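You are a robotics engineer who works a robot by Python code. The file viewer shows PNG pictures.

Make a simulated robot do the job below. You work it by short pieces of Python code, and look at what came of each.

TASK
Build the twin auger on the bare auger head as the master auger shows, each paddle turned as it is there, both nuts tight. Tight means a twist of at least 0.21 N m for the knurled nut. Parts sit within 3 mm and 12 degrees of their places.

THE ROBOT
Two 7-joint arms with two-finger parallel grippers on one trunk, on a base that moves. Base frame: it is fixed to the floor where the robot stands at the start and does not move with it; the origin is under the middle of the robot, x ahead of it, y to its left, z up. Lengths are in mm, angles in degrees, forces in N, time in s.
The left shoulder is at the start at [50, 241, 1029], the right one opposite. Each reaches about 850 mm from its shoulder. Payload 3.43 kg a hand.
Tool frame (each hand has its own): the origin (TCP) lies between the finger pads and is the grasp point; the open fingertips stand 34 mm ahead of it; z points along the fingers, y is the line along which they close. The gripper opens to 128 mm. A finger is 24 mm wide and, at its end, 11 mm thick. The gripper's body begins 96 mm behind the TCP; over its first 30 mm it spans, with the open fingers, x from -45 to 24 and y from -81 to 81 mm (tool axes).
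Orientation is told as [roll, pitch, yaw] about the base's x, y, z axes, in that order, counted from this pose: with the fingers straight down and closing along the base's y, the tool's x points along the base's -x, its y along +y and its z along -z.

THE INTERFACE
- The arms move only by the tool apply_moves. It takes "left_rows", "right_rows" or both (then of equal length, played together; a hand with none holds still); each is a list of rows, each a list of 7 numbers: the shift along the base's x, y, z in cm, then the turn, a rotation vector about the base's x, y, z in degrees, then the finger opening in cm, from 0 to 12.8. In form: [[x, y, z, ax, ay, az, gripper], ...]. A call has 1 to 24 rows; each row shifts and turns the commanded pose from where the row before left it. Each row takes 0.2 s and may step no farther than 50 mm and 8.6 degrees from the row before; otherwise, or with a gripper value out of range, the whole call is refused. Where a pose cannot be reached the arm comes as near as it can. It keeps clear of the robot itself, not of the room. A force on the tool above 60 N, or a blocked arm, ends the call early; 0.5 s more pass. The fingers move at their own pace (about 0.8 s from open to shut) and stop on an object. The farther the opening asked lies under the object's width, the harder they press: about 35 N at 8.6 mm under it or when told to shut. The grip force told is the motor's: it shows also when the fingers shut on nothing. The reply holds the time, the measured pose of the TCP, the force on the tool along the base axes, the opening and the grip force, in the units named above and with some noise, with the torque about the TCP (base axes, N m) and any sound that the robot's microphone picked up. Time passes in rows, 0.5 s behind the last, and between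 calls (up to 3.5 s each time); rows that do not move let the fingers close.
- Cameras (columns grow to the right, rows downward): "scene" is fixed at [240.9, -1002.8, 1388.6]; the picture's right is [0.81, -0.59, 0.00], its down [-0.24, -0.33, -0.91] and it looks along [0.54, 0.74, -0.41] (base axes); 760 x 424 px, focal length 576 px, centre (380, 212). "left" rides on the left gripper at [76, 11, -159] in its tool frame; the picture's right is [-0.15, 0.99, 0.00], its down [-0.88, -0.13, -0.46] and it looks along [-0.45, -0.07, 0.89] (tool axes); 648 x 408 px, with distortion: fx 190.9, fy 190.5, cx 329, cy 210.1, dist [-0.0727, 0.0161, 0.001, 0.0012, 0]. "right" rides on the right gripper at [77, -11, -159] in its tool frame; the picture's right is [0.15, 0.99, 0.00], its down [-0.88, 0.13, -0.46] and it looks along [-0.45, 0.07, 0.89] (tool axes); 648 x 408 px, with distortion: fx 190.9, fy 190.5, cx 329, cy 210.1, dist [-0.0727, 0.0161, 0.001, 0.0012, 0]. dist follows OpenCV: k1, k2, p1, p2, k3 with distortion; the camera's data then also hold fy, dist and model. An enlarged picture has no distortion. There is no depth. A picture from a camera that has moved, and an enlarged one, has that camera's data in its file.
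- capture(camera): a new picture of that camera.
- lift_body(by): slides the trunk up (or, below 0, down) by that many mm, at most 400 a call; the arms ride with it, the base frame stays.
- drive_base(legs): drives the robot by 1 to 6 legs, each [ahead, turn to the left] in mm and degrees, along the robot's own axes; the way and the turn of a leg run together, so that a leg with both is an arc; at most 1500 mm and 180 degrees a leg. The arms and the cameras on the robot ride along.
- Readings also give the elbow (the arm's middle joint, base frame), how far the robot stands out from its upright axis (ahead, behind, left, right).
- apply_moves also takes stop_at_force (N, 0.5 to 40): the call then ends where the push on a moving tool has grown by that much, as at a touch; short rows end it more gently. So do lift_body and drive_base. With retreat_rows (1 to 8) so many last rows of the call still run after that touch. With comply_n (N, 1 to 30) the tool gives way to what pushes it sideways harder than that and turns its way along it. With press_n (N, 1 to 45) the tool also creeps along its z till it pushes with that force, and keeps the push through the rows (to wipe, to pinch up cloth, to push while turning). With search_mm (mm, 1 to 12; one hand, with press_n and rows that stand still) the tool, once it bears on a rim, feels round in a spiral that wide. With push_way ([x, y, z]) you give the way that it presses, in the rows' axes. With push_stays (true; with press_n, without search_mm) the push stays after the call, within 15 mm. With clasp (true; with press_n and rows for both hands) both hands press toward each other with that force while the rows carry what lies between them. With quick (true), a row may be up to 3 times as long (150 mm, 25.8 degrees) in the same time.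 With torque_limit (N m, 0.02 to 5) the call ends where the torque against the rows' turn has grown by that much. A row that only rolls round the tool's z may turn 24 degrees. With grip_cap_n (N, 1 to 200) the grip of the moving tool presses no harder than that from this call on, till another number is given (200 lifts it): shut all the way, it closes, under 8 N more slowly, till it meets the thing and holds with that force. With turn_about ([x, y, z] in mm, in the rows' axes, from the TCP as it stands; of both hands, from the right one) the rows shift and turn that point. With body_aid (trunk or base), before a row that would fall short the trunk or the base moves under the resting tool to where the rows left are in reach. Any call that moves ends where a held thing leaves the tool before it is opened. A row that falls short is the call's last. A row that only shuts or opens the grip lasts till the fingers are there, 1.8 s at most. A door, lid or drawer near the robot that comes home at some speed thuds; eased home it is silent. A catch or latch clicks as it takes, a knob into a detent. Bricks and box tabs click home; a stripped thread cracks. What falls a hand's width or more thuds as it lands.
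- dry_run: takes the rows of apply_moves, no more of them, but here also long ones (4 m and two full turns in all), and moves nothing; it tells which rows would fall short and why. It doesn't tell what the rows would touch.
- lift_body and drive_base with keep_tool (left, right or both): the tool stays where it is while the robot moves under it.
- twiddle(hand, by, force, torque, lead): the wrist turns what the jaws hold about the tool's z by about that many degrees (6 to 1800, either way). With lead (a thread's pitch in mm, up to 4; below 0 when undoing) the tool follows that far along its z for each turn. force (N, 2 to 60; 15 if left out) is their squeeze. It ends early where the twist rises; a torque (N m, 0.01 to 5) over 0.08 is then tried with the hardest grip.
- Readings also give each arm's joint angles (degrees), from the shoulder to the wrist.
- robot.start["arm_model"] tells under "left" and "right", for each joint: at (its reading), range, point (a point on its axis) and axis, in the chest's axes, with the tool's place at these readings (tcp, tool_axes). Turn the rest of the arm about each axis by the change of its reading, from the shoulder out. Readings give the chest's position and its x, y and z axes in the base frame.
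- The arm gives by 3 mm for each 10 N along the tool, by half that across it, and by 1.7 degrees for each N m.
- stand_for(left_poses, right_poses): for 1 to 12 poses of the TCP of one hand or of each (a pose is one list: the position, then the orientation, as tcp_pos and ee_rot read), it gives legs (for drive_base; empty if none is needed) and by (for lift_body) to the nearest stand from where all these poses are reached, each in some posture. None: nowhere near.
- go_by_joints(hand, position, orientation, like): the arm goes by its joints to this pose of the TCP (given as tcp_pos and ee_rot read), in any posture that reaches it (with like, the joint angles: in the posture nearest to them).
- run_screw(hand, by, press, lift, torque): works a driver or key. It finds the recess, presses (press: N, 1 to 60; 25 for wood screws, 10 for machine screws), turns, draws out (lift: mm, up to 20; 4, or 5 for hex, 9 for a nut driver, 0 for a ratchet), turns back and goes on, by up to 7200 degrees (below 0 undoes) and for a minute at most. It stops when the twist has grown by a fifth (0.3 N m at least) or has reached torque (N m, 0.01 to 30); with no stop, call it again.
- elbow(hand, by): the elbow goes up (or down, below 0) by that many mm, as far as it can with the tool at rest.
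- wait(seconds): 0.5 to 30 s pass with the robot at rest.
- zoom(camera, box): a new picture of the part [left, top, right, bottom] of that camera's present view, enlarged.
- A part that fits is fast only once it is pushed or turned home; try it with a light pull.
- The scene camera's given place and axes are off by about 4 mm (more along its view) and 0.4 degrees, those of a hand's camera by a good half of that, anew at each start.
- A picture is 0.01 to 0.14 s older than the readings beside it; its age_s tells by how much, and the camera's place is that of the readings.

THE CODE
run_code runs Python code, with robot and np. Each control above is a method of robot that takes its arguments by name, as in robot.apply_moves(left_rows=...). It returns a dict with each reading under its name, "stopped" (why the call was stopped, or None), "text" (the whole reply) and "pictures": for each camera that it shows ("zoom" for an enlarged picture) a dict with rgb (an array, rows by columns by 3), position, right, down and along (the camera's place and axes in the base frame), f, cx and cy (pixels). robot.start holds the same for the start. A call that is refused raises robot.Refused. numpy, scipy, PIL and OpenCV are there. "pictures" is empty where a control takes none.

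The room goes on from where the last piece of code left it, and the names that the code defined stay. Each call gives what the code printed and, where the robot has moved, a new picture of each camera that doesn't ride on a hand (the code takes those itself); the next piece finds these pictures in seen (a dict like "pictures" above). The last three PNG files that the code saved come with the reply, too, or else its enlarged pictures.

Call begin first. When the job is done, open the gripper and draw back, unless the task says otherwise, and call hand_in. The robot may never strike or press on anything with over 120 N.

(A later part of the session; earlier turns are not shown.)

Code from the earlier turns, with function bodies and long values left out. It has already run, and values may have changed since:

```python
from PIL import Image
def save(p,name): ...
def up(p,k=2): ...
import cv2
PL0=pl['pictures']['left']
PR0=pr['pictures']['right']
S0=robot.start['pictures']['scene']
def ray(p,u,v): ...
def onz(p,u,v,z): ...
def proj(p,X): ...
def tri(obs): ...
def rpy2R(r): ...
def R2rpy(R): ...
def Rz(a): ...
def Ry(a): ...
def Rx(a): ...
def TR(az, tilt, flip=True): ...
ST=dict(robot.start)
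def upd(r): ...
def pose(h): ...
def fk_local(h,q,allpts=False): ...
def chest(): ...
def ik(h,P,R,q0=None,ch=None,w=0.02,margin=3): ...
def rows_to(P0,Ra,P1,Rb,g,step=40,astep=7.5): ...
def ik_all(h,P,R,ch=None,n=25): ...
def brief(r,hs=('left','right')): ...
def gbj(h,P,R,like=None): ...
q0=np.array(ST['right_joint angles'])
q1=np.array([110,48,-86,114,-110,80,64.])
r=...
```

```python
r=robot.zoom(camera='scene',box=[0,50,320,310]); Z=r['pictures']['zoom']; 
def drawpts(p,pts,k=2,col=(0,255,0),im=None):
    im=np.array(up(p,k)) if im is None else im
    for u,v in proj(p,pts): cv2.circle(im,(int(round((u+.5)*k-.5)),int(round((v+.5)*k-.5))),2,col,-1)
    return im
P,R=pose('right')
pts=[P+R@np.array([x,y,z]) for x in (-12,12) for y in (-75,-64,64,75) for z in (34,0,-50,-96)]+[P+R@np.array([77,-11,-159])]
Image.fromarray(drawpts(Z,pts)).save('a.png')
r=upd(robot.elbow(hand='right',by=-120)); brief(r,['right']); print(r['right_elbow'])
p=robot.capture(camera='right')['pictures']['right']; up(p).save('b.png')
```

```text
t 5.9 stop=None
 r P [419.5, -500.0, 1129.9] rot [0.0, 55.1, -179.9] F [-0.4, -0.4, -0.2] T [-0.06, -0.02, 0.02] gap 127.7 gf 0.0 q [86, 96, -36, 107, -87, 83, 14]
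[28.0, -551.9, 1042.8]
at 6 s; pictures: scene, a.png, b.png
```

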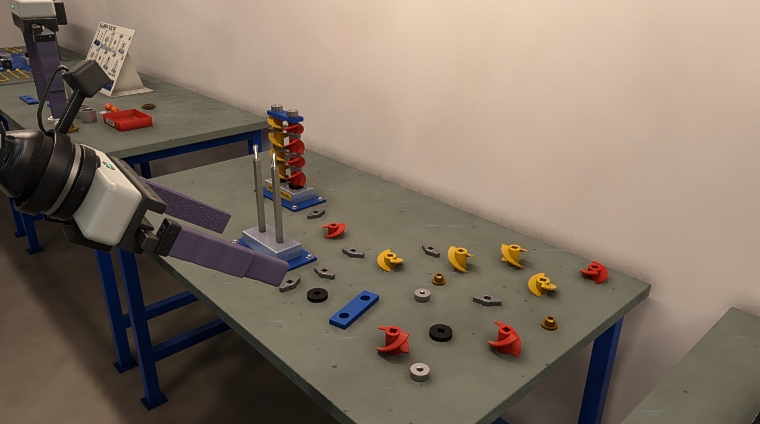

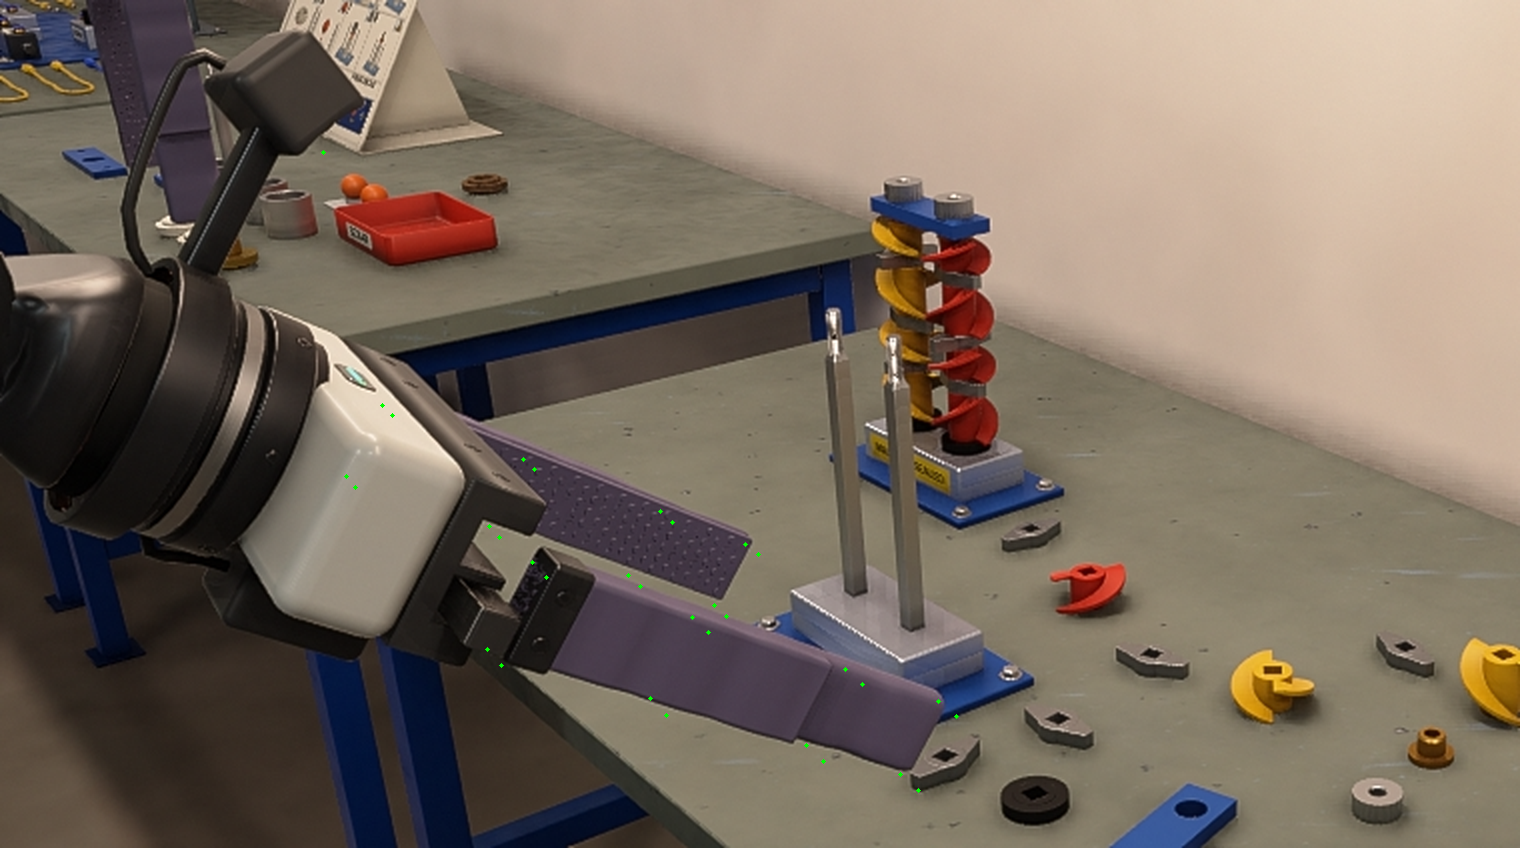

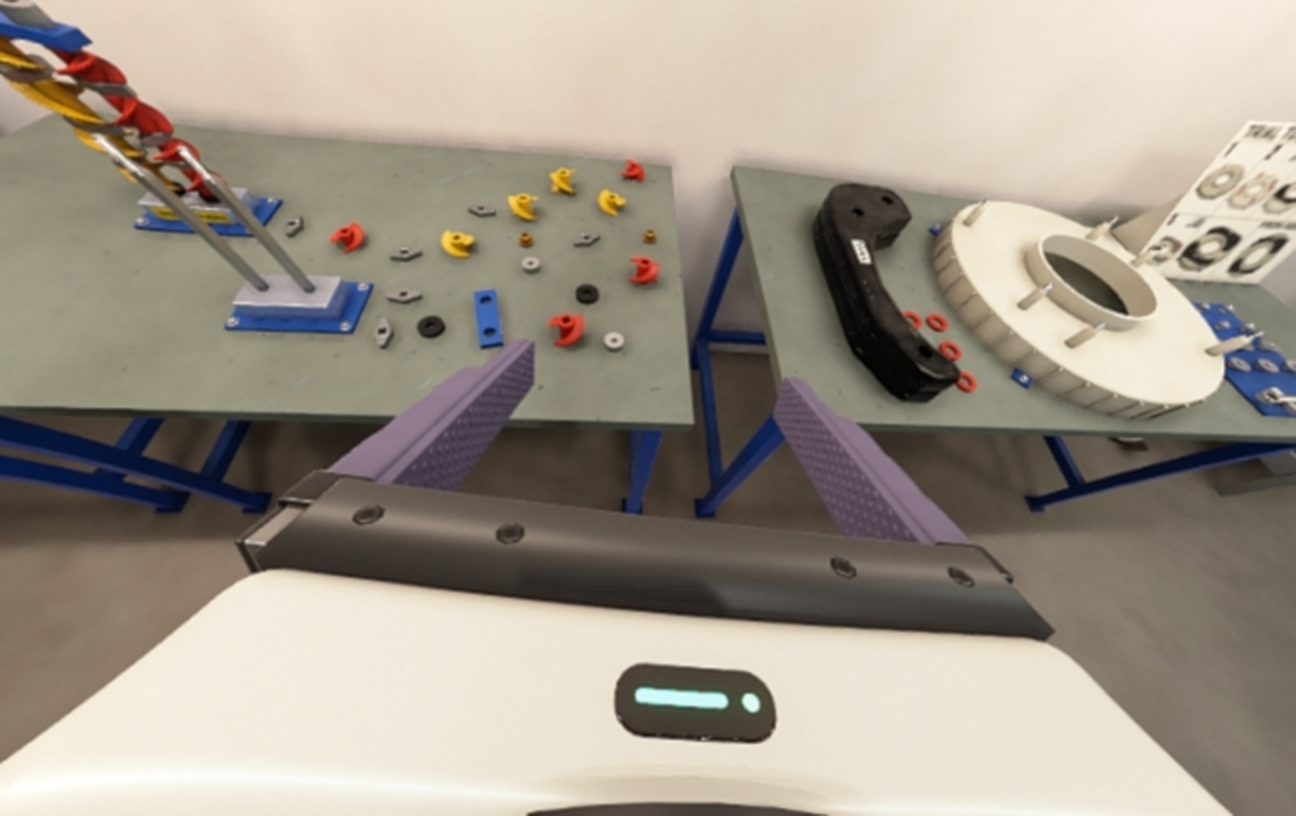

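```python
PR1=p
def h2(u,v,k=2): return ((u+.5)/k-.5,(v+.5)/k-.5)
print('bar',tri([(PL0,*h2(411,52)),(PR0,*h2(961,171))]),tri([(PL0,*h2(553,20)),(PR0,*h2(1089,199))]))
print('disp',tri([(PL0,*h2(364,76)),(PR0,*h2(879,153))]))
print('caster',tri([(PL0,*h2(548,203)),(PR0,*h2(713,224))]),tri([(PL0,*h2(662,183)),(PR0,*h2(832,245))]))
print('teal',tri([(PL0,*h2(481,115)),(PR0,*h2(812,175))]),tri([(PL0,*h2(618,87)),(PR0,*h2(950,203))]))
Z0=Z
for n,a,b in (('T2',(672,166),None),('hc2',(352,333),(903,750)),('hc3',(373,284),(1033,678)),('tipL',(97,137),(833,309)),('tipR',(183,151),(893,336)),('baseL',(262,285),(855,590)),('baseR',(309,286),(912,625)),('mc2',(283,198),(1063,490)),('nut',(531,262),(1377,792))):
    if b is None: print(n,tri([(PR1,*h2(*a)),(S0,651,284)]))
    else: print(n,tri([(PR1,*h2(*a)),(Z0,*h2(*b))]))
print(onz(PR1,*h2(692,424),770),onz(PR1,*h2(0,408),770))
```

```text
bar (array([ 144.44,  -50.86, 1016.73]), [1.3, 1.3]) (array([ 144.28,   48.44, 1016.77]), [2.0, 2.0])
disp (array([ 141.01, -101.17,  995.36]), [2.3, 2.3])
caster (array([ 189.15, -134.58,  401.53]), [2.5, 2.5]) (array([191.05, 117.25, 442.1 ]), [5.3, 5.3])
teal (array([130.19, -85.35, 816.12]), [0.4, 0.4]) (array([132.65,  75.23, 830.64]), [2.0, 2.0])
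T2 (array([1313.25, -502.15,  770.84]), [7.7, 7.7])
hc2 (array([703.43,  -2.1 , 751.86]), [4.7, 4.7])
hc3 (array([797.99,  -8.84, 776.56]), [2.1, 2.1])
tipL (array([ 738.34,  134.14, 1012.35]), [0.3, 0.3])
tipR (array([ 744.72,   58.88, 1011.71]), [0.1, 0.1])
baseL (array([734.72, 126.7 , 809.76]), [3.5, 3.5])
baseR (array([742.54,  53.19, 810.61]), [4.5, 4.5])
mc2 (array([981.75, 251.51, 784.61]), [4.4, 4.4])
nut (array([ 888.96, -265.96,  784.35]), [5.0, 5.0])
[ 610.3  -579.54  770.  ] [500.96 346.52 770.  ]
at 6 s; pictures: none, as the robot has not moved
```

```python
GRIP={'left':128,'right':128}
def play(h,rows,**kw):
    r=None
    for i in range(0,len(rows),24):
        r=upd(robot.apply_moves(**{h+'_rows':[[float(x) for x in row] for row in rows[i:i+24]]},**kw))
        if r['stopped']: print('STOPPED',r['stopped']); break
    return r
def goto(h,P=None,R=None,g=None,step=40,astep=7.5,**kw):
    P0,Ra=pose(h)
    if g is not None: GRIP[h]=g
    return play(h,rows_to(P0,Ra,P0 if P is None else P,Ra if R is None else R,GRIP[h],step,astep),**kw)
r=goto('left',[400,280,1150],TR(-80,20,False)); brief(r,['left'])
for mg,q in ik_all('left',[480,300,1130],TR(0,55),n=10): print(round(mg),q.round())
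```

```text
t 7.9 stop=None
 l P [384.7, 208.3, 1159.9] rot [-3.3, -12.9, -49.3] F [0.4, -0.5, 0.2] T [0.03, 0.02, -0.03] gap 127.8 gf 0.1 q [135, 43, -83, 84, -53, 115, -173]
25 [ -36.  112.   80.  119.   84.  -81. -128.]
24 [-42. 112.  87. 119. -97.  83.  52.]
16 [   7.  131.   24.  119.  101.  -52. -130.]
9 [ 11. 138.  16. 119. -72.  43.  48.]
3 [  86.   52.  -28.  119. -115.  112.   43.]
at 8 s; pictures: scene
```

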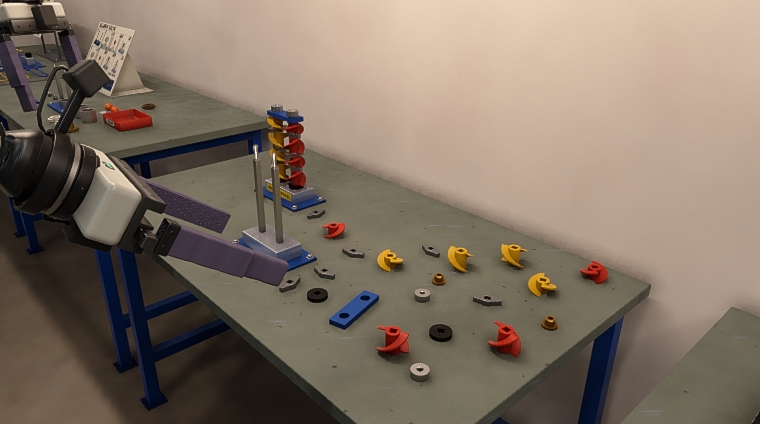

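```python
print(r['text'][:600])
for P,R,like in (([450,280,1150],TR(0,30,False),[130,45,-90,100,-80,100,-110]),([520,300,1130],TR(0,55),[113,56,-74,111,-114,83,54])):
    try:
        r=gbj('left',P,R,like); brief(r,['left'])
    except robot.Refused as e: print('ref',e)
```

```text
t: 7.9
left_tcp_pos: [384.7, 208.3, 1159.9]
left_ee_rot: [-3.3, -12.9, -49.3]
left_contact_force: [0.4, -0.5, 0.2]
left_wrist_torque: [0.03, 0.02, -0.03]
left_finger_gap: 127.8
left_gripper_force: 0.1
left_joint angles: [134.8, 42.7, -82.7, 83.8, -52.7, 115.0, -172.7]
left_elbow: [219.0, 438.8, 1193.8]
left hand out of reach, approached as far as the arm can: row 7 (row 7: joint 6, 7 at its end (1 is at the shoulder); short by 3.0 mm and 1.0 degrees)
right_tcp_pos: [419.5, -500.2, 1129.4]
right_ee_rot: [0.0, 55.1, 180.0]
right_contact_force: [-0.4, -0.5, -0.3]
right_wrist_torque: [0.02, -0.01,
t 9.3 stop=None
 l P [450.5, 278.0, 1149.6] rot [0.2, -29.9, 0.2] F [0.0, 0.4, -0.8] T [0.01, -0.03, 0.02] gap 127.8 gf 0.1 q [140, 52, -91, 97, -76, 104, -134]
t 13.4 stop=None
 l P [519.3, 299.7, 1130.9] rot [0.4, 55.0, -179.5] F [0.4, 0.2, 1.0] T [0.0, 0.0, 0.07] gap 127.8 gf 0.1 q [133, 64, -93, 113, -100, 80, 50]
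at 13 s; pictures: scene
```

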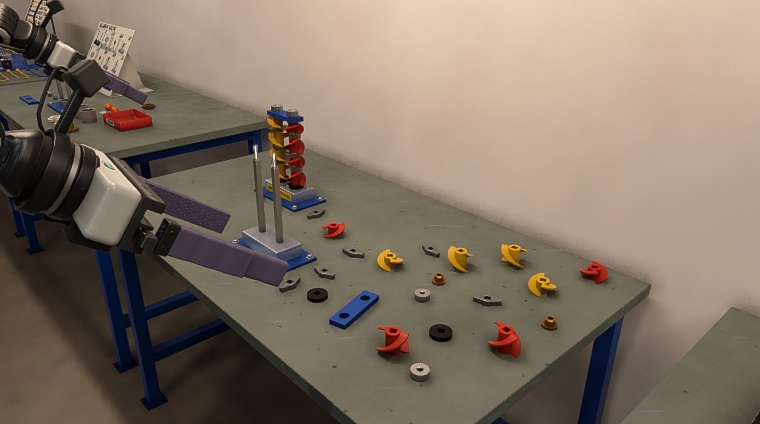

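```python
def cap(c): return robot.capture(camera=c)['pictures'][c]
def zoom(c,box): return robot.zoom(camera=c,box=[float(b) for b in box])['pictures']['zoom']
PL1=cap('left')
r=upd(robot.drive_base(legs=[[200,0]])); print(r['text'])
PL2=cap('left'); PR2=cap('right'); up(PL2).save('a.png'); up(PR2).save('b.png')
```

```text
t: 15.3
left_tcp_pos: [721.4, 300.5, 1130.6]
left_ee_rot: [0.3, 55.0, -179.6]
left_contact_force: [-0.4, 0.3, 0.6]
left_wrist_torque: [0.0, 0.0, -0.02]
left_finger_gap: 127.8
left_gripper_force: 0.2
left_joint angles: [133.2, 64.1, -92.6, 112.7, -100.0, 79.9, 49.8]
left_elbow: [363.9, 509.6, 1129.2]
right_tcp_pos: [620.7, -500.5, 1129.7]
right_ee_rot: [0.1, 55.1, 180.0]
right_contact_force: [0.3, -0.3, -0.1]
right_wrist_torque: [0.02, -0.01, 0.01]
right_finger_gap: 127.7
right_gripper_force: 0.1
right_joint angles: [86.2, 95.9, -36.4, 107.1, -86.8, 83.6, 13.7]
right_elbow: [232.3, -549.5, 1041.4]
trunk travel left (down, up): [-196.0, 205.0]
robot x, y, heading: [203.0, 2.0, 0.1]
stands out: [555.0, 280.0, 574.0, 607.0]
chest position: [202.2, 0.2, 1024.9]
chest axes: [[1.0, 0.0, -0.0002], [0.0, 1.0, 0.0], [0.0002, 0.0, 1.0]]
at 15 s; pictures: scene, a.png, b.png
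```

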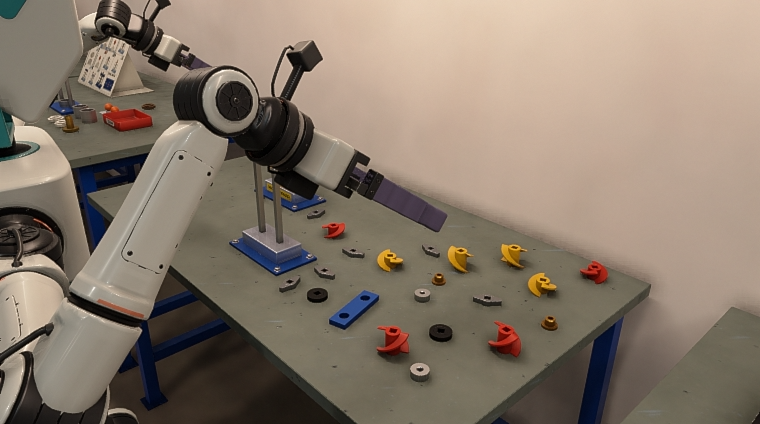

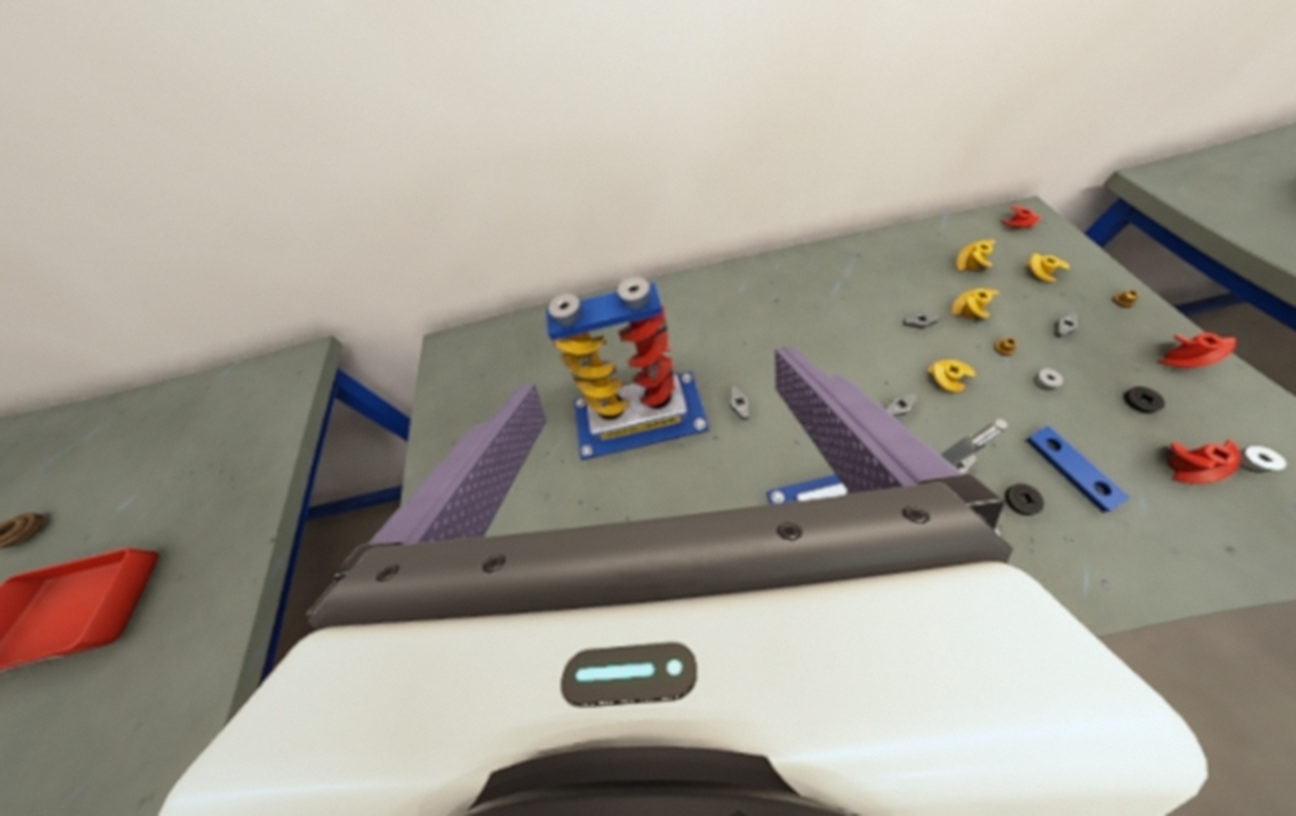

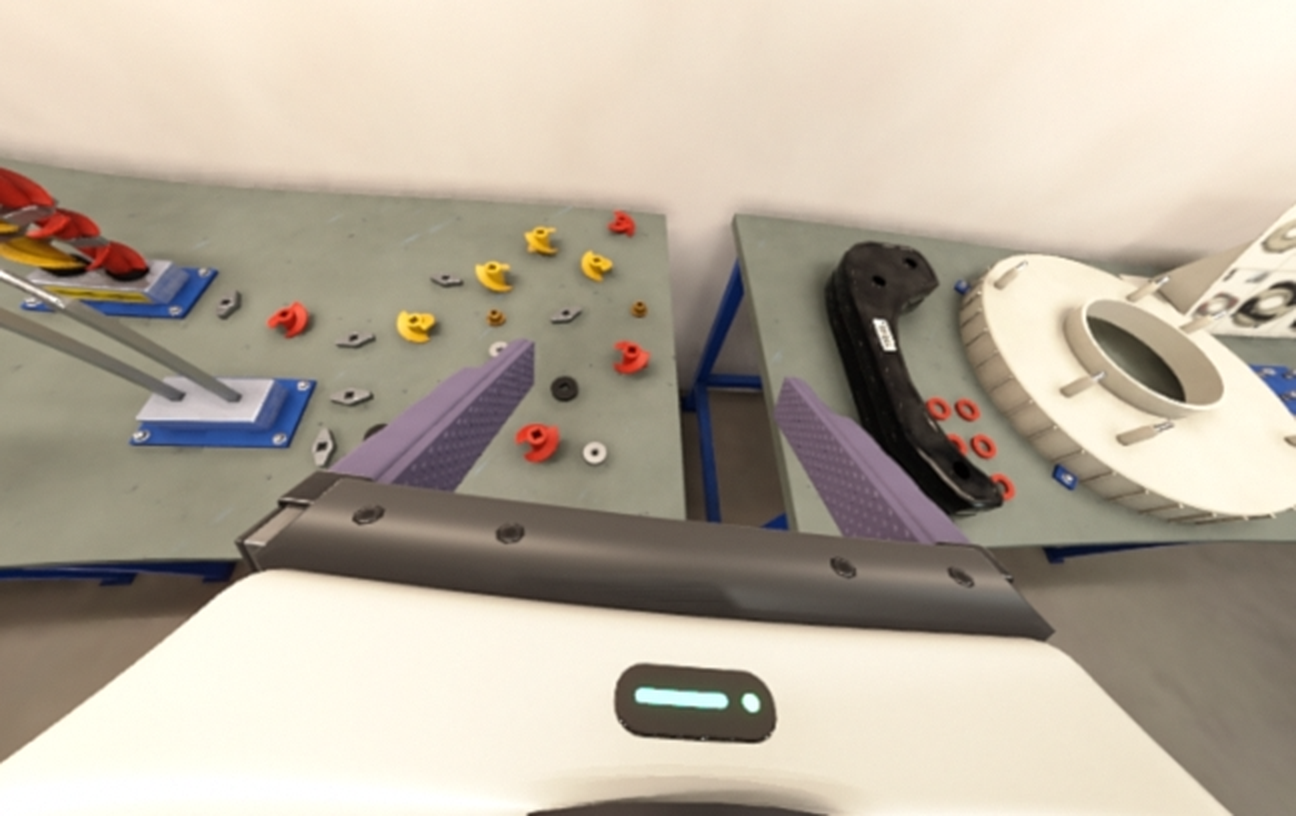

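```python
r=goto('left',[760,320,950],TR(6,85)); brief(r,['left']); print(r['left_elbow'])
PL3=cap('left'); up(PL3).save('a.png')
def zoomat(c,X,half=54,p=None):
    p=cap(c) if p is None else p
    u,v=proj(p,X)[0]; H,W=p['rgb'].shape[:2]; hv=half*H/W
    u=np.clip(u,half,W-half); v=np.clip(v,hv,H-hv)
    return zoom(c,[u-half,v-hv,u+half,v+hv])
M1=zoomat('left',[930,325,900],125); up(M1).save('b.png')
```

```text
t 16.6 stop=None
 l P [752.1, 314.0, 989.3] rot [-0.8, 78.4, -176.1] F [0.2, 0.5, -0.1] T [-0.03, 0.01, -0.02] gap 127.8 gf 0.0 q [103, 76, -101, 134, -164, 62, 85]
[342.8, 539.9, 1041.5]
at 17 s; pictures: scene, a.png, b.png
```

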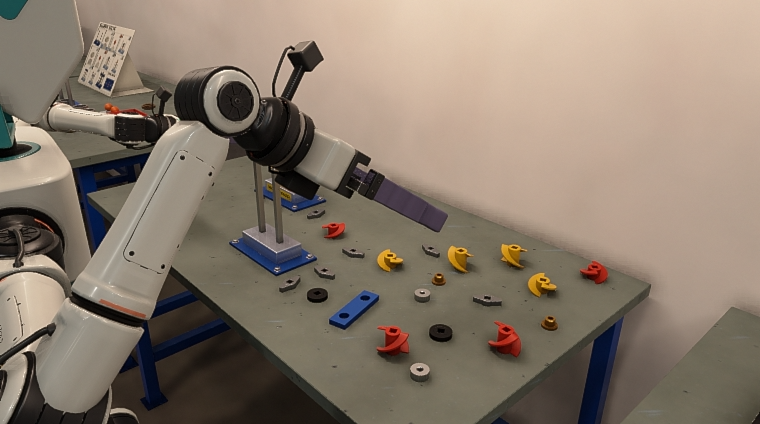

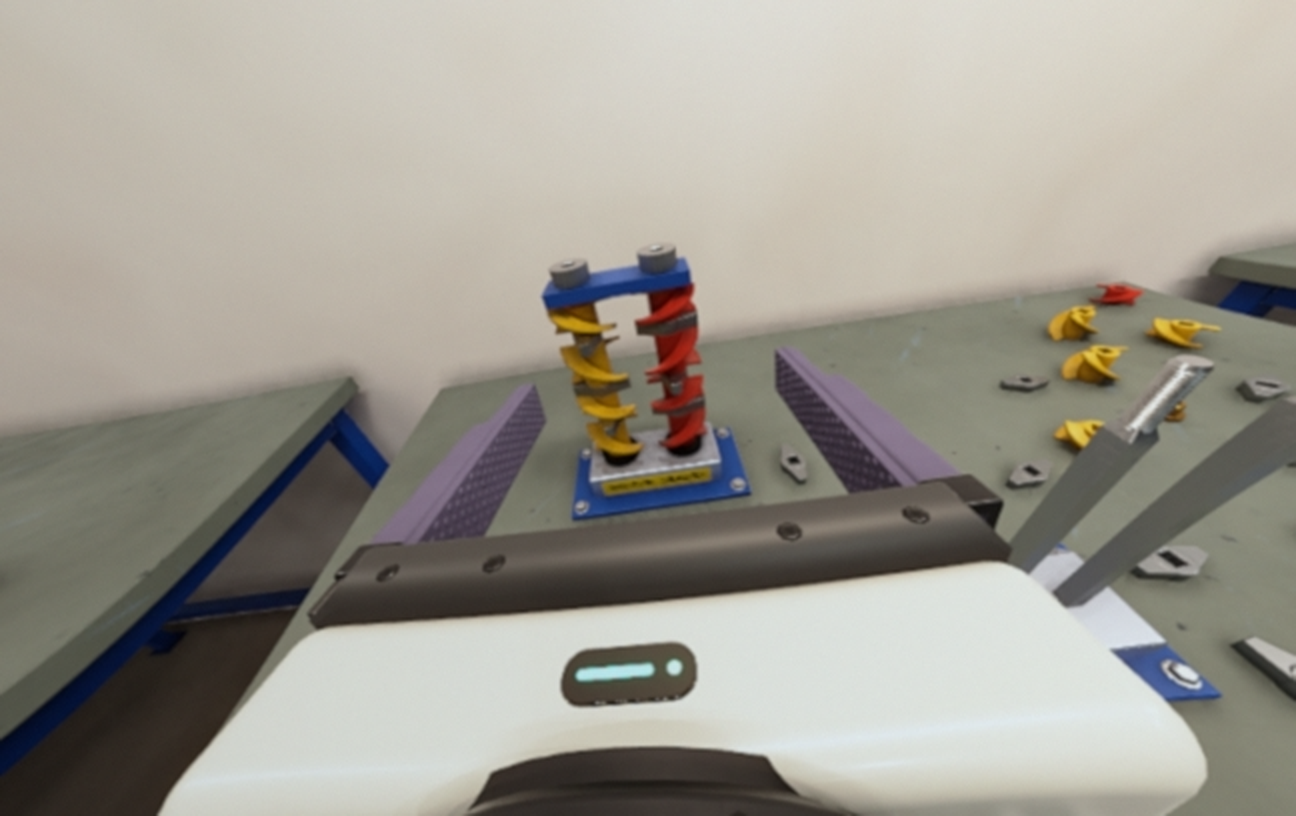

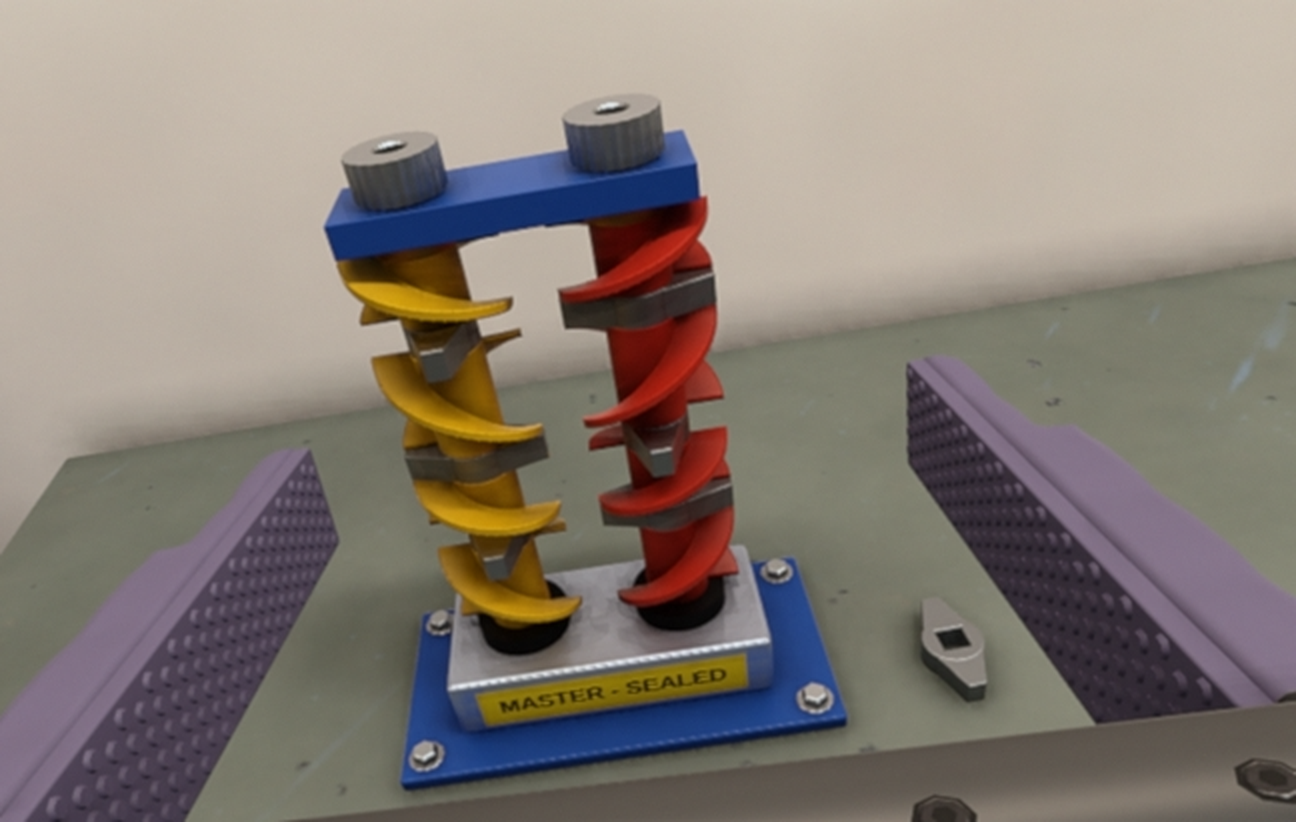

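```python
print(r['text'])
M2=zoomat('left',[920,330,965],60,PL3); up(M2).save('a.png')
M3=zoomat('left',[920,330,860],56,PL3); up(M3).save('b.png')
```

```text
t: 16.6
left_tcp_pos: [752.1, 314.0, 989.3]
left_ee_rot: [-0.8, 78.4, -176.1]
left_contact_force: [0.2, 0.5, -0.1]
left_wrist_torque: [-0.03, 0.01, -0.02]
left_finger_gap: 127.8
left_gripper_force: 0.0
left_joint angles: [102.8, 76.3, -100.9, 134.0, -164.1, 62.5, 84.8]
left_elbow: [342.8, 539.9, 1041.5]
left hand out of reach, approached as far as the arm can: row 4 (row 4: joint 5 at its end (1 is at the shoulder); short by 5.0 mm and 1.0 degrees)
right_tcp_pos: [621.2, -500.5, 1129.7]
right_ee_rot: [0.1, 55.1, 180.0]
right_contact_force: [-0.3, -0.9, 0.4]
right_wrist_torque: [0.01, 0.0, 0.0]
right_finger_gap: 127.7
right_gripper_force: 0.1
right_joint angles: [86.2, 95.7, -36.3, 107.0, -86.8, 83.8, 13.7]
right_elbow: [233.5, -550.8, 1040.9]
left joints allow a turn about the tool's z of: [250.0, -90.0]
trunk travel left (down, up): [-196.0, 205.0]
robot x, y, heading: [198.2, -0.1, 0.4]
stands out: [591.0, 280.0, 600.0, 607.0]
chest position: [202.0, -0.5, 1023.6]
chest axes: [[1.0, 0.0001, 0.0], [-0.0001, 1.0, -0.0001], [0.0, 0.0001, 1.0]]
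at 17 s; pictures: a.png, b.png
```

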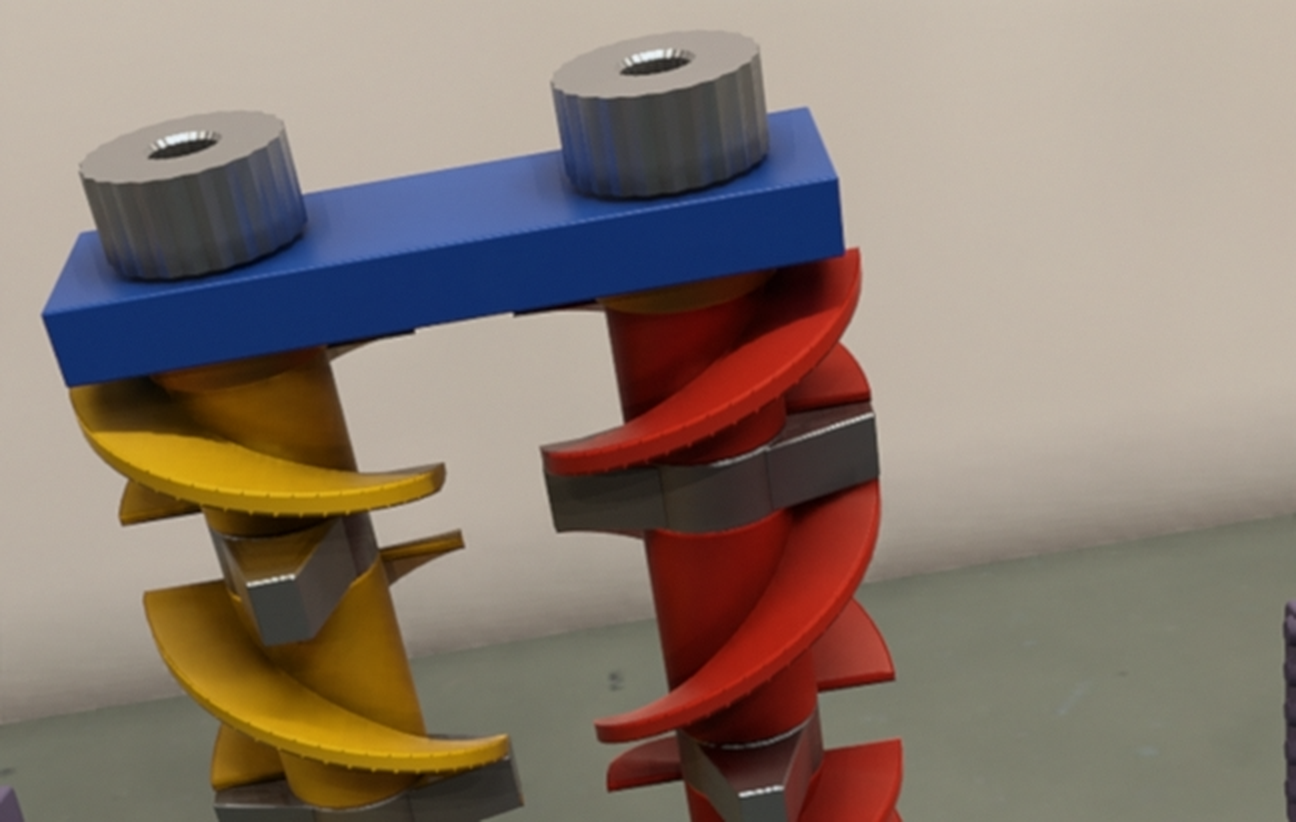

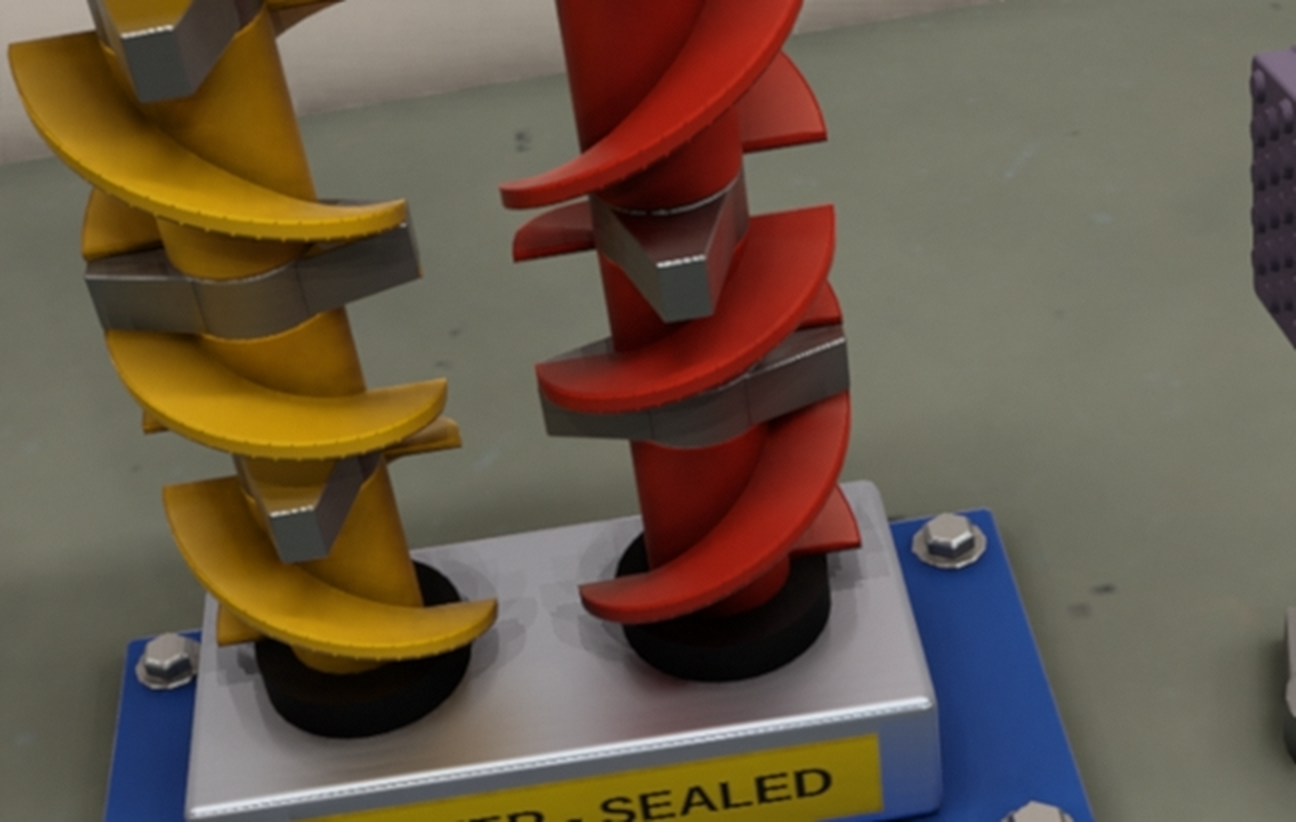

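```python
np.set_printoptions(precision=4,suppress=True,linewidth=150)
for i in range(5):
    p=cap('right'); print(p['position'],p['along'],p['right'])
for i in range(3):
    r=upd(robot.wait(seconds=0.5)); brief(r,['right']); p=cap('right'); print(p['position'],p['along'],p['right'])
np.set_printoptions(precision=2,suppress=True,linewidth=150)
def dry(h,rows):
    return robot.dry_run(**{h+'_rows':[[float(x) for x in row] for row in rows]})['text']
def play(h,rows,check=True,**kw):
    r=None
    for i in range(0,len(rows),24):
        ch=[[float(x) for x in row] for row in rows[i:i+24]]
        if check:
            t=dry(h,ch)
            if not t.startswith('every row is in reach'): raise RuntimeError('DRY: '+t)
        r=upd(robot.apply_moves(**{h+'_rows':ch},**kw))
        for l in r['text'].split('\n'):
            if 'out of reach' in l or 'sound' in l or 'heard' in l: print('!!',l)
        if r['stopped']: print('STOPPED',r['stopped']); break
    return r
r=goto('left',[640,400,1100],TR(0,60)); brief(r,['left'])
```

```text
[ 534.7 -488.3 1283.3] [ 0.4694 -0.0683 -0.8804] [ 0.0825 -0.9893  0.1207]
[ 534.7 -488.3 1283.3] [ 0.4694 -0.0683 -0.8804] [ 0.0825 -0.9893  0.1207]
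[ 534.7 -488.3 1283.3] [ 0.4694 -0.0683 -0.8804] [ 0.0825 -0.9893  0.1207]
[ 534.7 -488.3 1283.3] [ 0.4694 -0.0683 -0.8804] [ 0.0825 -0.9893  0.1207]
[ 534.7 -488.3 1283.3] [ 0.4694 -0.0683 -0.8804] [ 0.0825 -0.9893  0.1207]
t 17.1 stop=None
 r P [621.2, -500.6, 1129.8] rot [0.1, 55.1, 180.0] F [0.3, -0.1, 0.5] T [0.0, 0.03, -0.03] gap 127.7 gf 0.0 q [86, 96, -36, 107, -87, 84, 14]
[ 534.6 -488.3 1283.4] [ 0.4697 -0.0684 -0.8802] [ 0.0823 -0.9893  0.1208]
t 17.6 stop=None
 r P [621.2, -500.5, 1129.8] rot [0.1, 55.1, 180.0] F [0.0, 0.2, -0.2] T [-0.03, 0.0, -0.04] gap 127.7 gf 0.0 q [86, 96, -36, 107, -87, 84, 14]
[ 534.6 -488.3 1283.3] [ 0.4696 -0.0684 -0.8803] [ 0.0824 -0.9893  0.1208]
t 18.1 stop=None
 r P [621.2, -500.6, 1129.7] rot [0.1, 55.1, 180.0] F [0.2, -0.3, -0.2] T [0.02, 0.01, -0.02] gap 127.7 gf 0.0 q [86, 96, -36, 107, -87, 84, 14]
[ 534.6 -488.3 1283.3] [ 0.4695 -0.0685 -0.8803] [ 0.0823 -0.9893  0.1208]
t 19.5 stop=None
 l P [638.5, 401.2, 1100.1] rot [0.1, 59.8, -180.0] F [-0.8, 0.3, -0.7] T [-0.01, 0.06, 0.01] gap 127.8 gf 0.1 q [125, 93, -78, 126, -97, 79, 34]
at 19 s; pictures: scene
```

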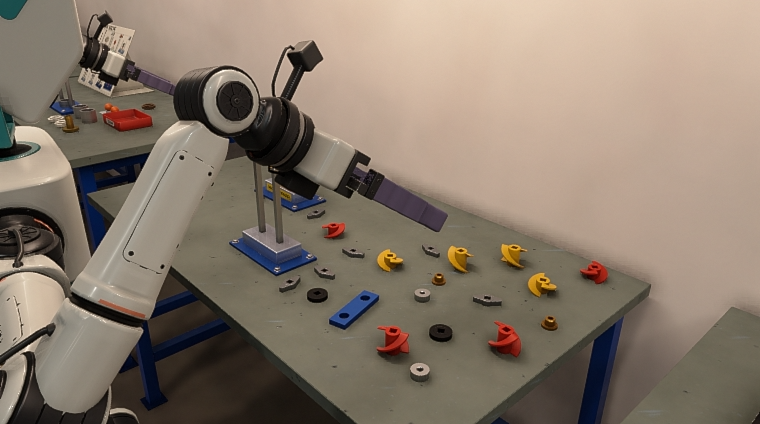

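```python
CAMT={'right':np.array([77,-11,-159.]),'left':np.array([76,11,-159.])}
CAMA={'right':np.array([-0.45,0.07,0.89]),'left':np.array([-0.45,-0.07,0.89])}
def aim(h,T,R,d,upv=0.15):
    a=CAMA[h]+upv*np.array([0.88,0,0.46]); a/=np.linalg.norm(a)
    return np.array(T,float)-d*(R@a)-R@CAMT[h]
CAL=[]
T=[770,-210,775]
views=[(0,45,300),(-25,40,330),(0,25,330),(30,45,290),(60,50,300),(60,25,330),(90,45,300),(120,35,320),(150,15,330),(90,10,330)]
for az,tilt,d in views:
    R=TR(az,tilt); P=aim('right',T,R,d)
    try:
        r=goto('right',P,R)
    except RuntimeError as e:
        print(az,tilt,e); continue
    upd(robot.wait(seconds=0.5))
    p=cap('right'); z=zoomat('right',T,130,p); CAL.append((p,z,pose('right'))); print(az,tilt,P,np.round(r['right_joint angles']),r['right_elbow'])
up(CAL[0][1]).save('a.png'); up(CAL[-3][0]).save('b.png');up(CAL[-1][0]).save('c.png')
```

```text
0 45 [ 693.72 -200.26  875.6 ] [  69.   52.  -63.  133. -136.   93.   70.] [448.8, -474.3, 957.8]
-25 40 [ 704.06 -166.22  909.68] [  87.   32.  -74.  118. -126.  114.   96.] [525.4, -390.0, 1017.7]
0 25 [ 729.26 -198.19  925.35] [  93.   45.  -72.  107. -104.   96.   59.] [481.1, -446.6, 1045.2]
30 45 [ 703.29 -238.07  866.68] [  74.   75.  -71.  125. -108.   54.   24.] [350.1, -536.7, 1007.3]
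60 50 [ 719.19 -278.53  868.57] [ 69.  74. -66.  99. -61.  56. -46.] [347.8, -534.5, 1000.8]
60 25 [ 739.4  -239.38  925.35] [ 93.  53. -73.  89. -79.  86. -22.] [451.9, -474.1, 1041.4]
90 45 [ 760.26 -286.28  875.6 ] [ 79.  51. -65.  61. -59.  92. -78.] [459.3, -470.0, 991.8]
120 35 DRY: right hand would fall short: row 4, 5 (row 4: joint 6 at its end (1 is at the shoulder); short by 3.0 mm and 2.0 degrees; no clear posture reaches the last pose from here; it does with the base 100.0 mm ahead and 0.0 to the left; it does with the tool turned by [12.0, -21.0, -17.0] degrees about the base axes; with body_aid the robot looks for a place from which the rows are in reach)
150 15 [ 776.23 -227.23  930.14] [ 100.   18.  -80.   33.  -84.  116. -130.] [546.4, -317.9, 1083.6]
90 10 [ 758.19 -210.44  930.77] [101.  35. -83.  70. -78. 100. -52.] [511.3, -404.6, 1080.9]
at 39 s; pictures: scene, a.png, b.png, c.png
```

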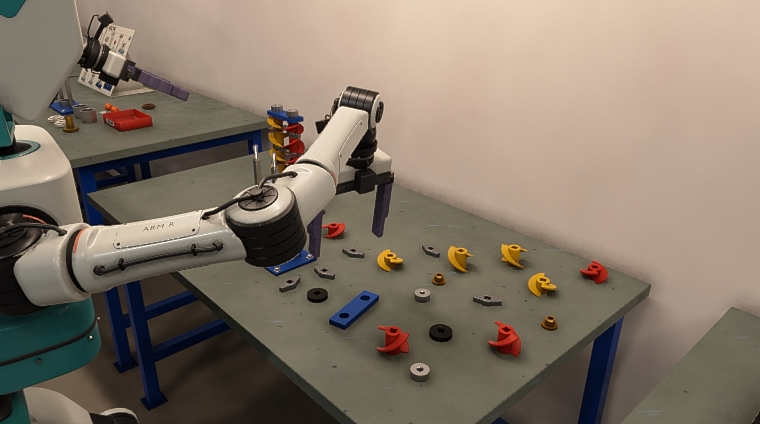

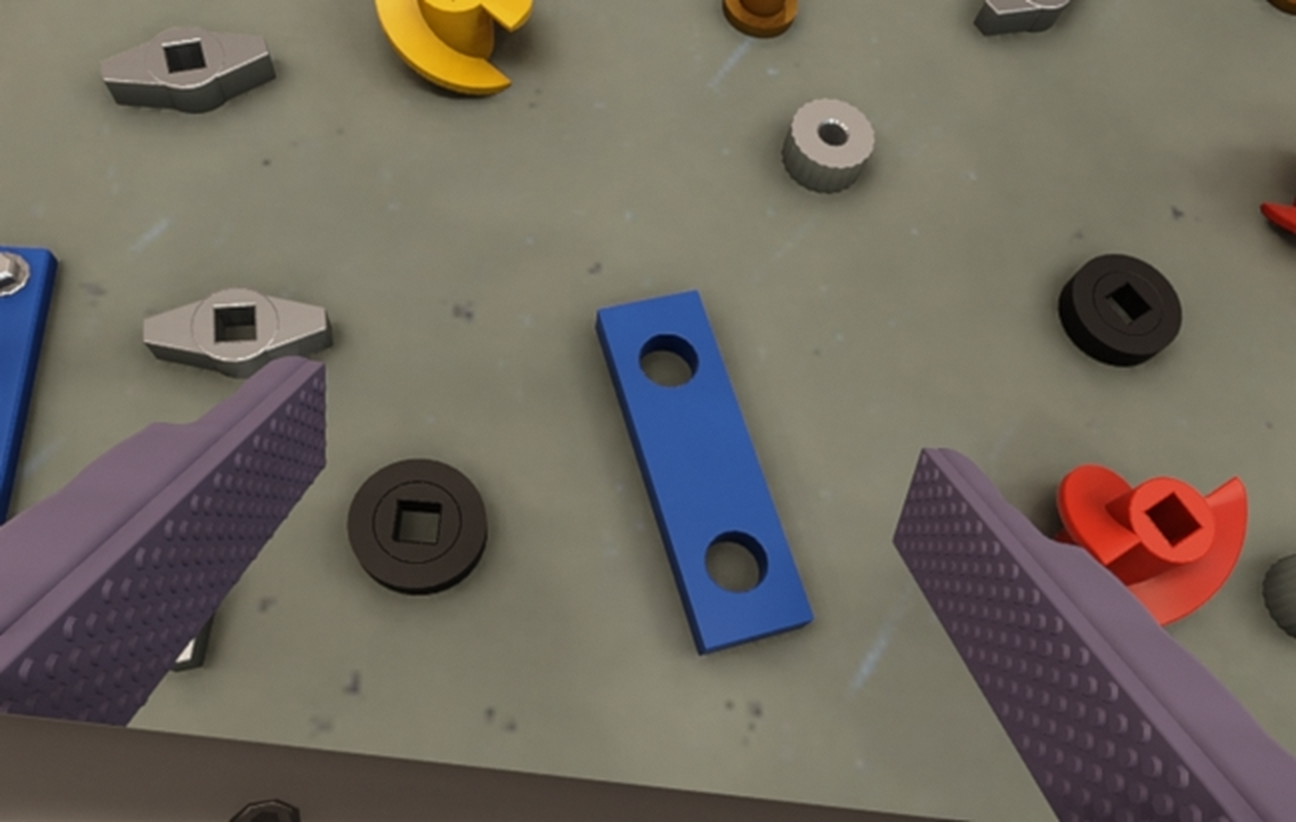

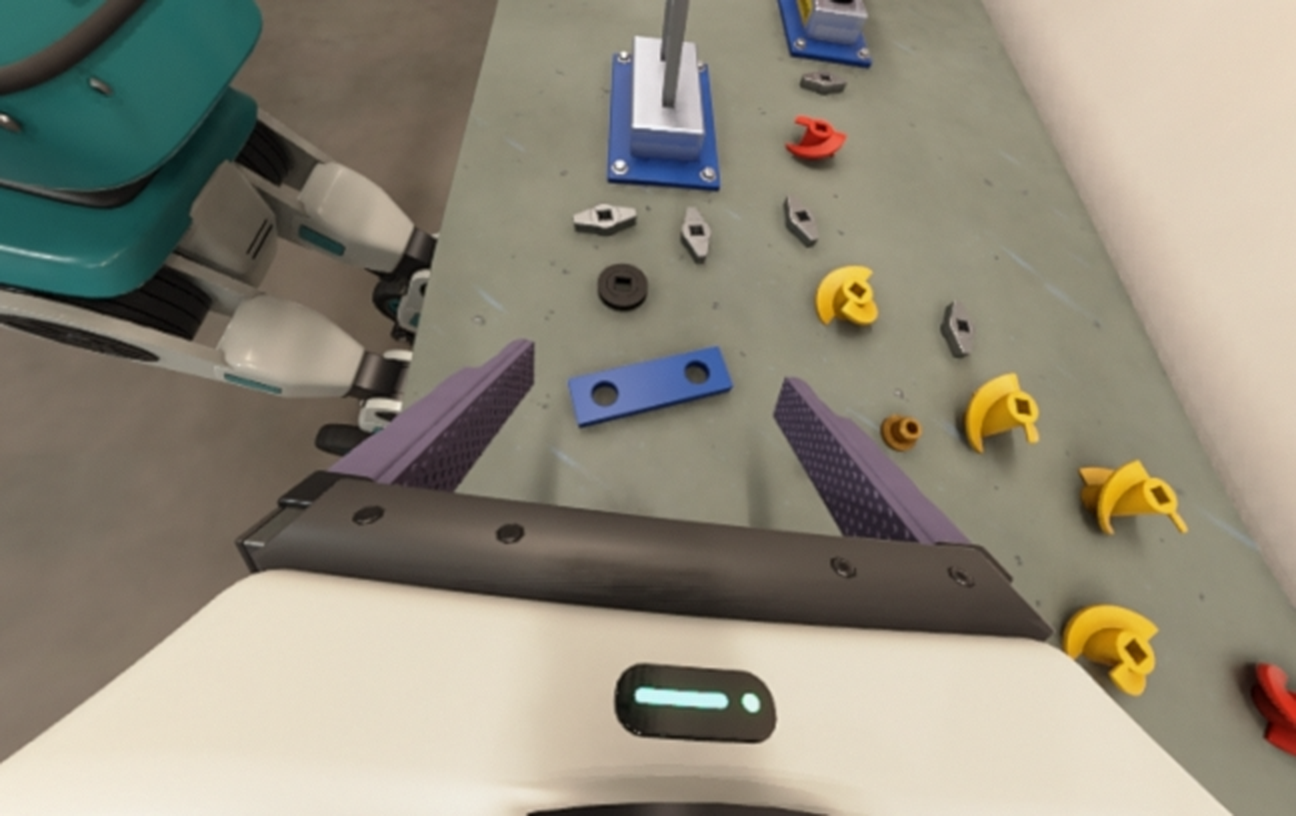

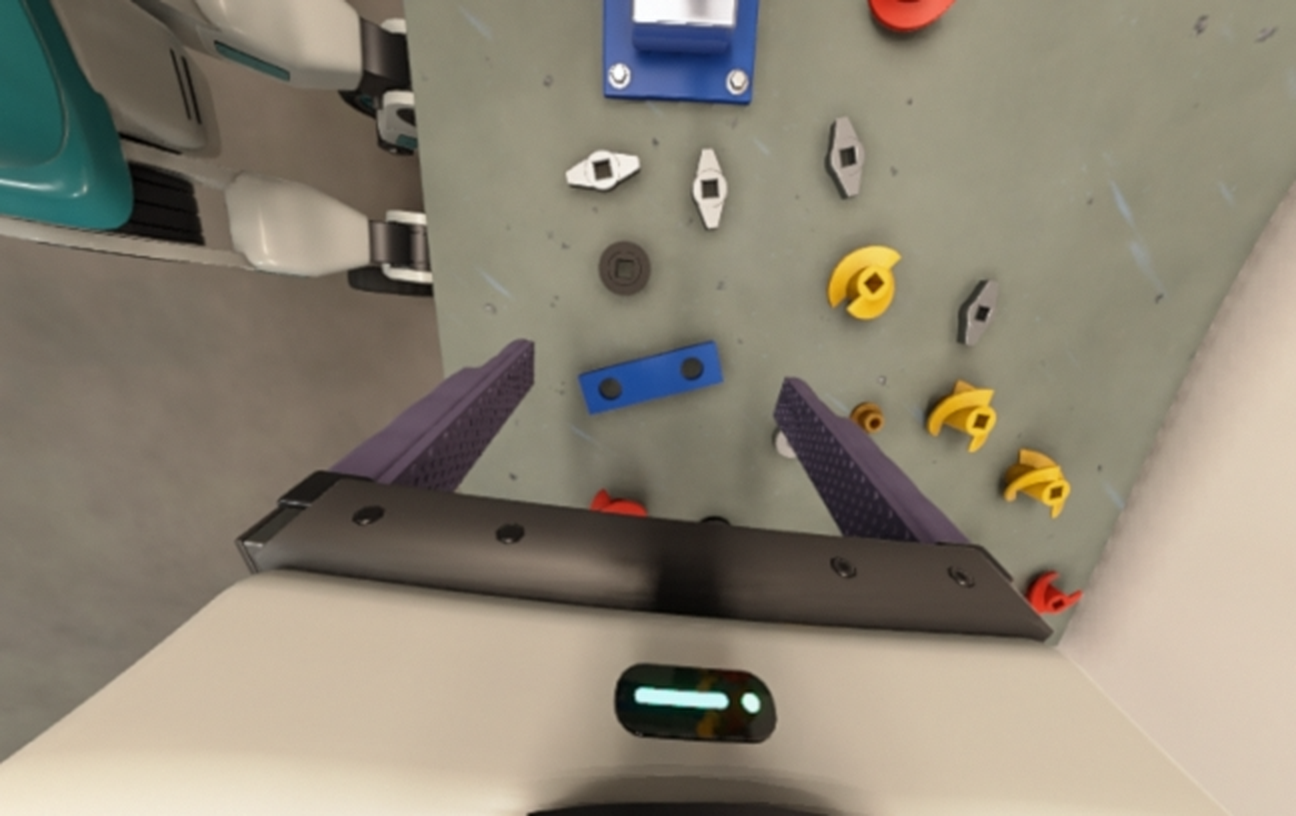

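```python
from scipy import ndimage as ndi
def ortho(p,c,z,half,s,yaw=0):
    # top view: image up = +x (turned by yaw), image right = -y
    n=int(2*half*s); g=(np.arange(n)+.5)/s-half
    U,V=np.meshgrid(g,g); ca,sa=np.cos(np.radians(yaw)),np.sin(np.radians(yaw))
    X=np.c_[(c[0]-V*ca+U*sa).ravel(),(c[1]-V*sa-U*ca).ravel(),np.full(n*n,z)]
    uv=proj(p,X).astype(np.float32).reshape(n,n,2)
    return cv2.remap(p['rgb'],uv[...,0],uv[...,1],cv2.INTER_CUBIC,borderValue=0)
def o2w(c,z,half,s,i,j,yaw=0):
    U=(i+.5)/s-half; V=(j+.5)/s-half; ca,sa=np.cos(np.radians(yaw)),np.sin(np.radians(yaw))
    return np.array([c[0]-V*ca+U*sa,c[1]-V*sa-U*ca,z])
def tablemask(o):
    f=cv2.GaussianBlur(o,(0,0),2.5).astype(float); r,g,b=f[...,0],f[...,1],f[...,2]
    m=(g>60)&(g<200)&(abs(r/(g+1)-1)<0.09)&(b/(g+1)<0.97)&(b/(g+1)>0.7)
    return m
def hp(o):
    g=o.astype(np.float32).mean(2); return cv2.GaussianBlur(g,(0,0),1.5)/(cv2.GaussianBlur(g,(0,0),12)+1)-1
c=[790,-210];half=170;s=2.5
OS=[ortho(z,c,770,half,s) for p,z,_ in CAL]
Image.fromarray(np.vstack([np.hstack(OS[i:i+3]) for i in (0,3,6)])).resize((1500,1500)).save('a.png')
```

```text
at 39 s; pictures: a.png
```

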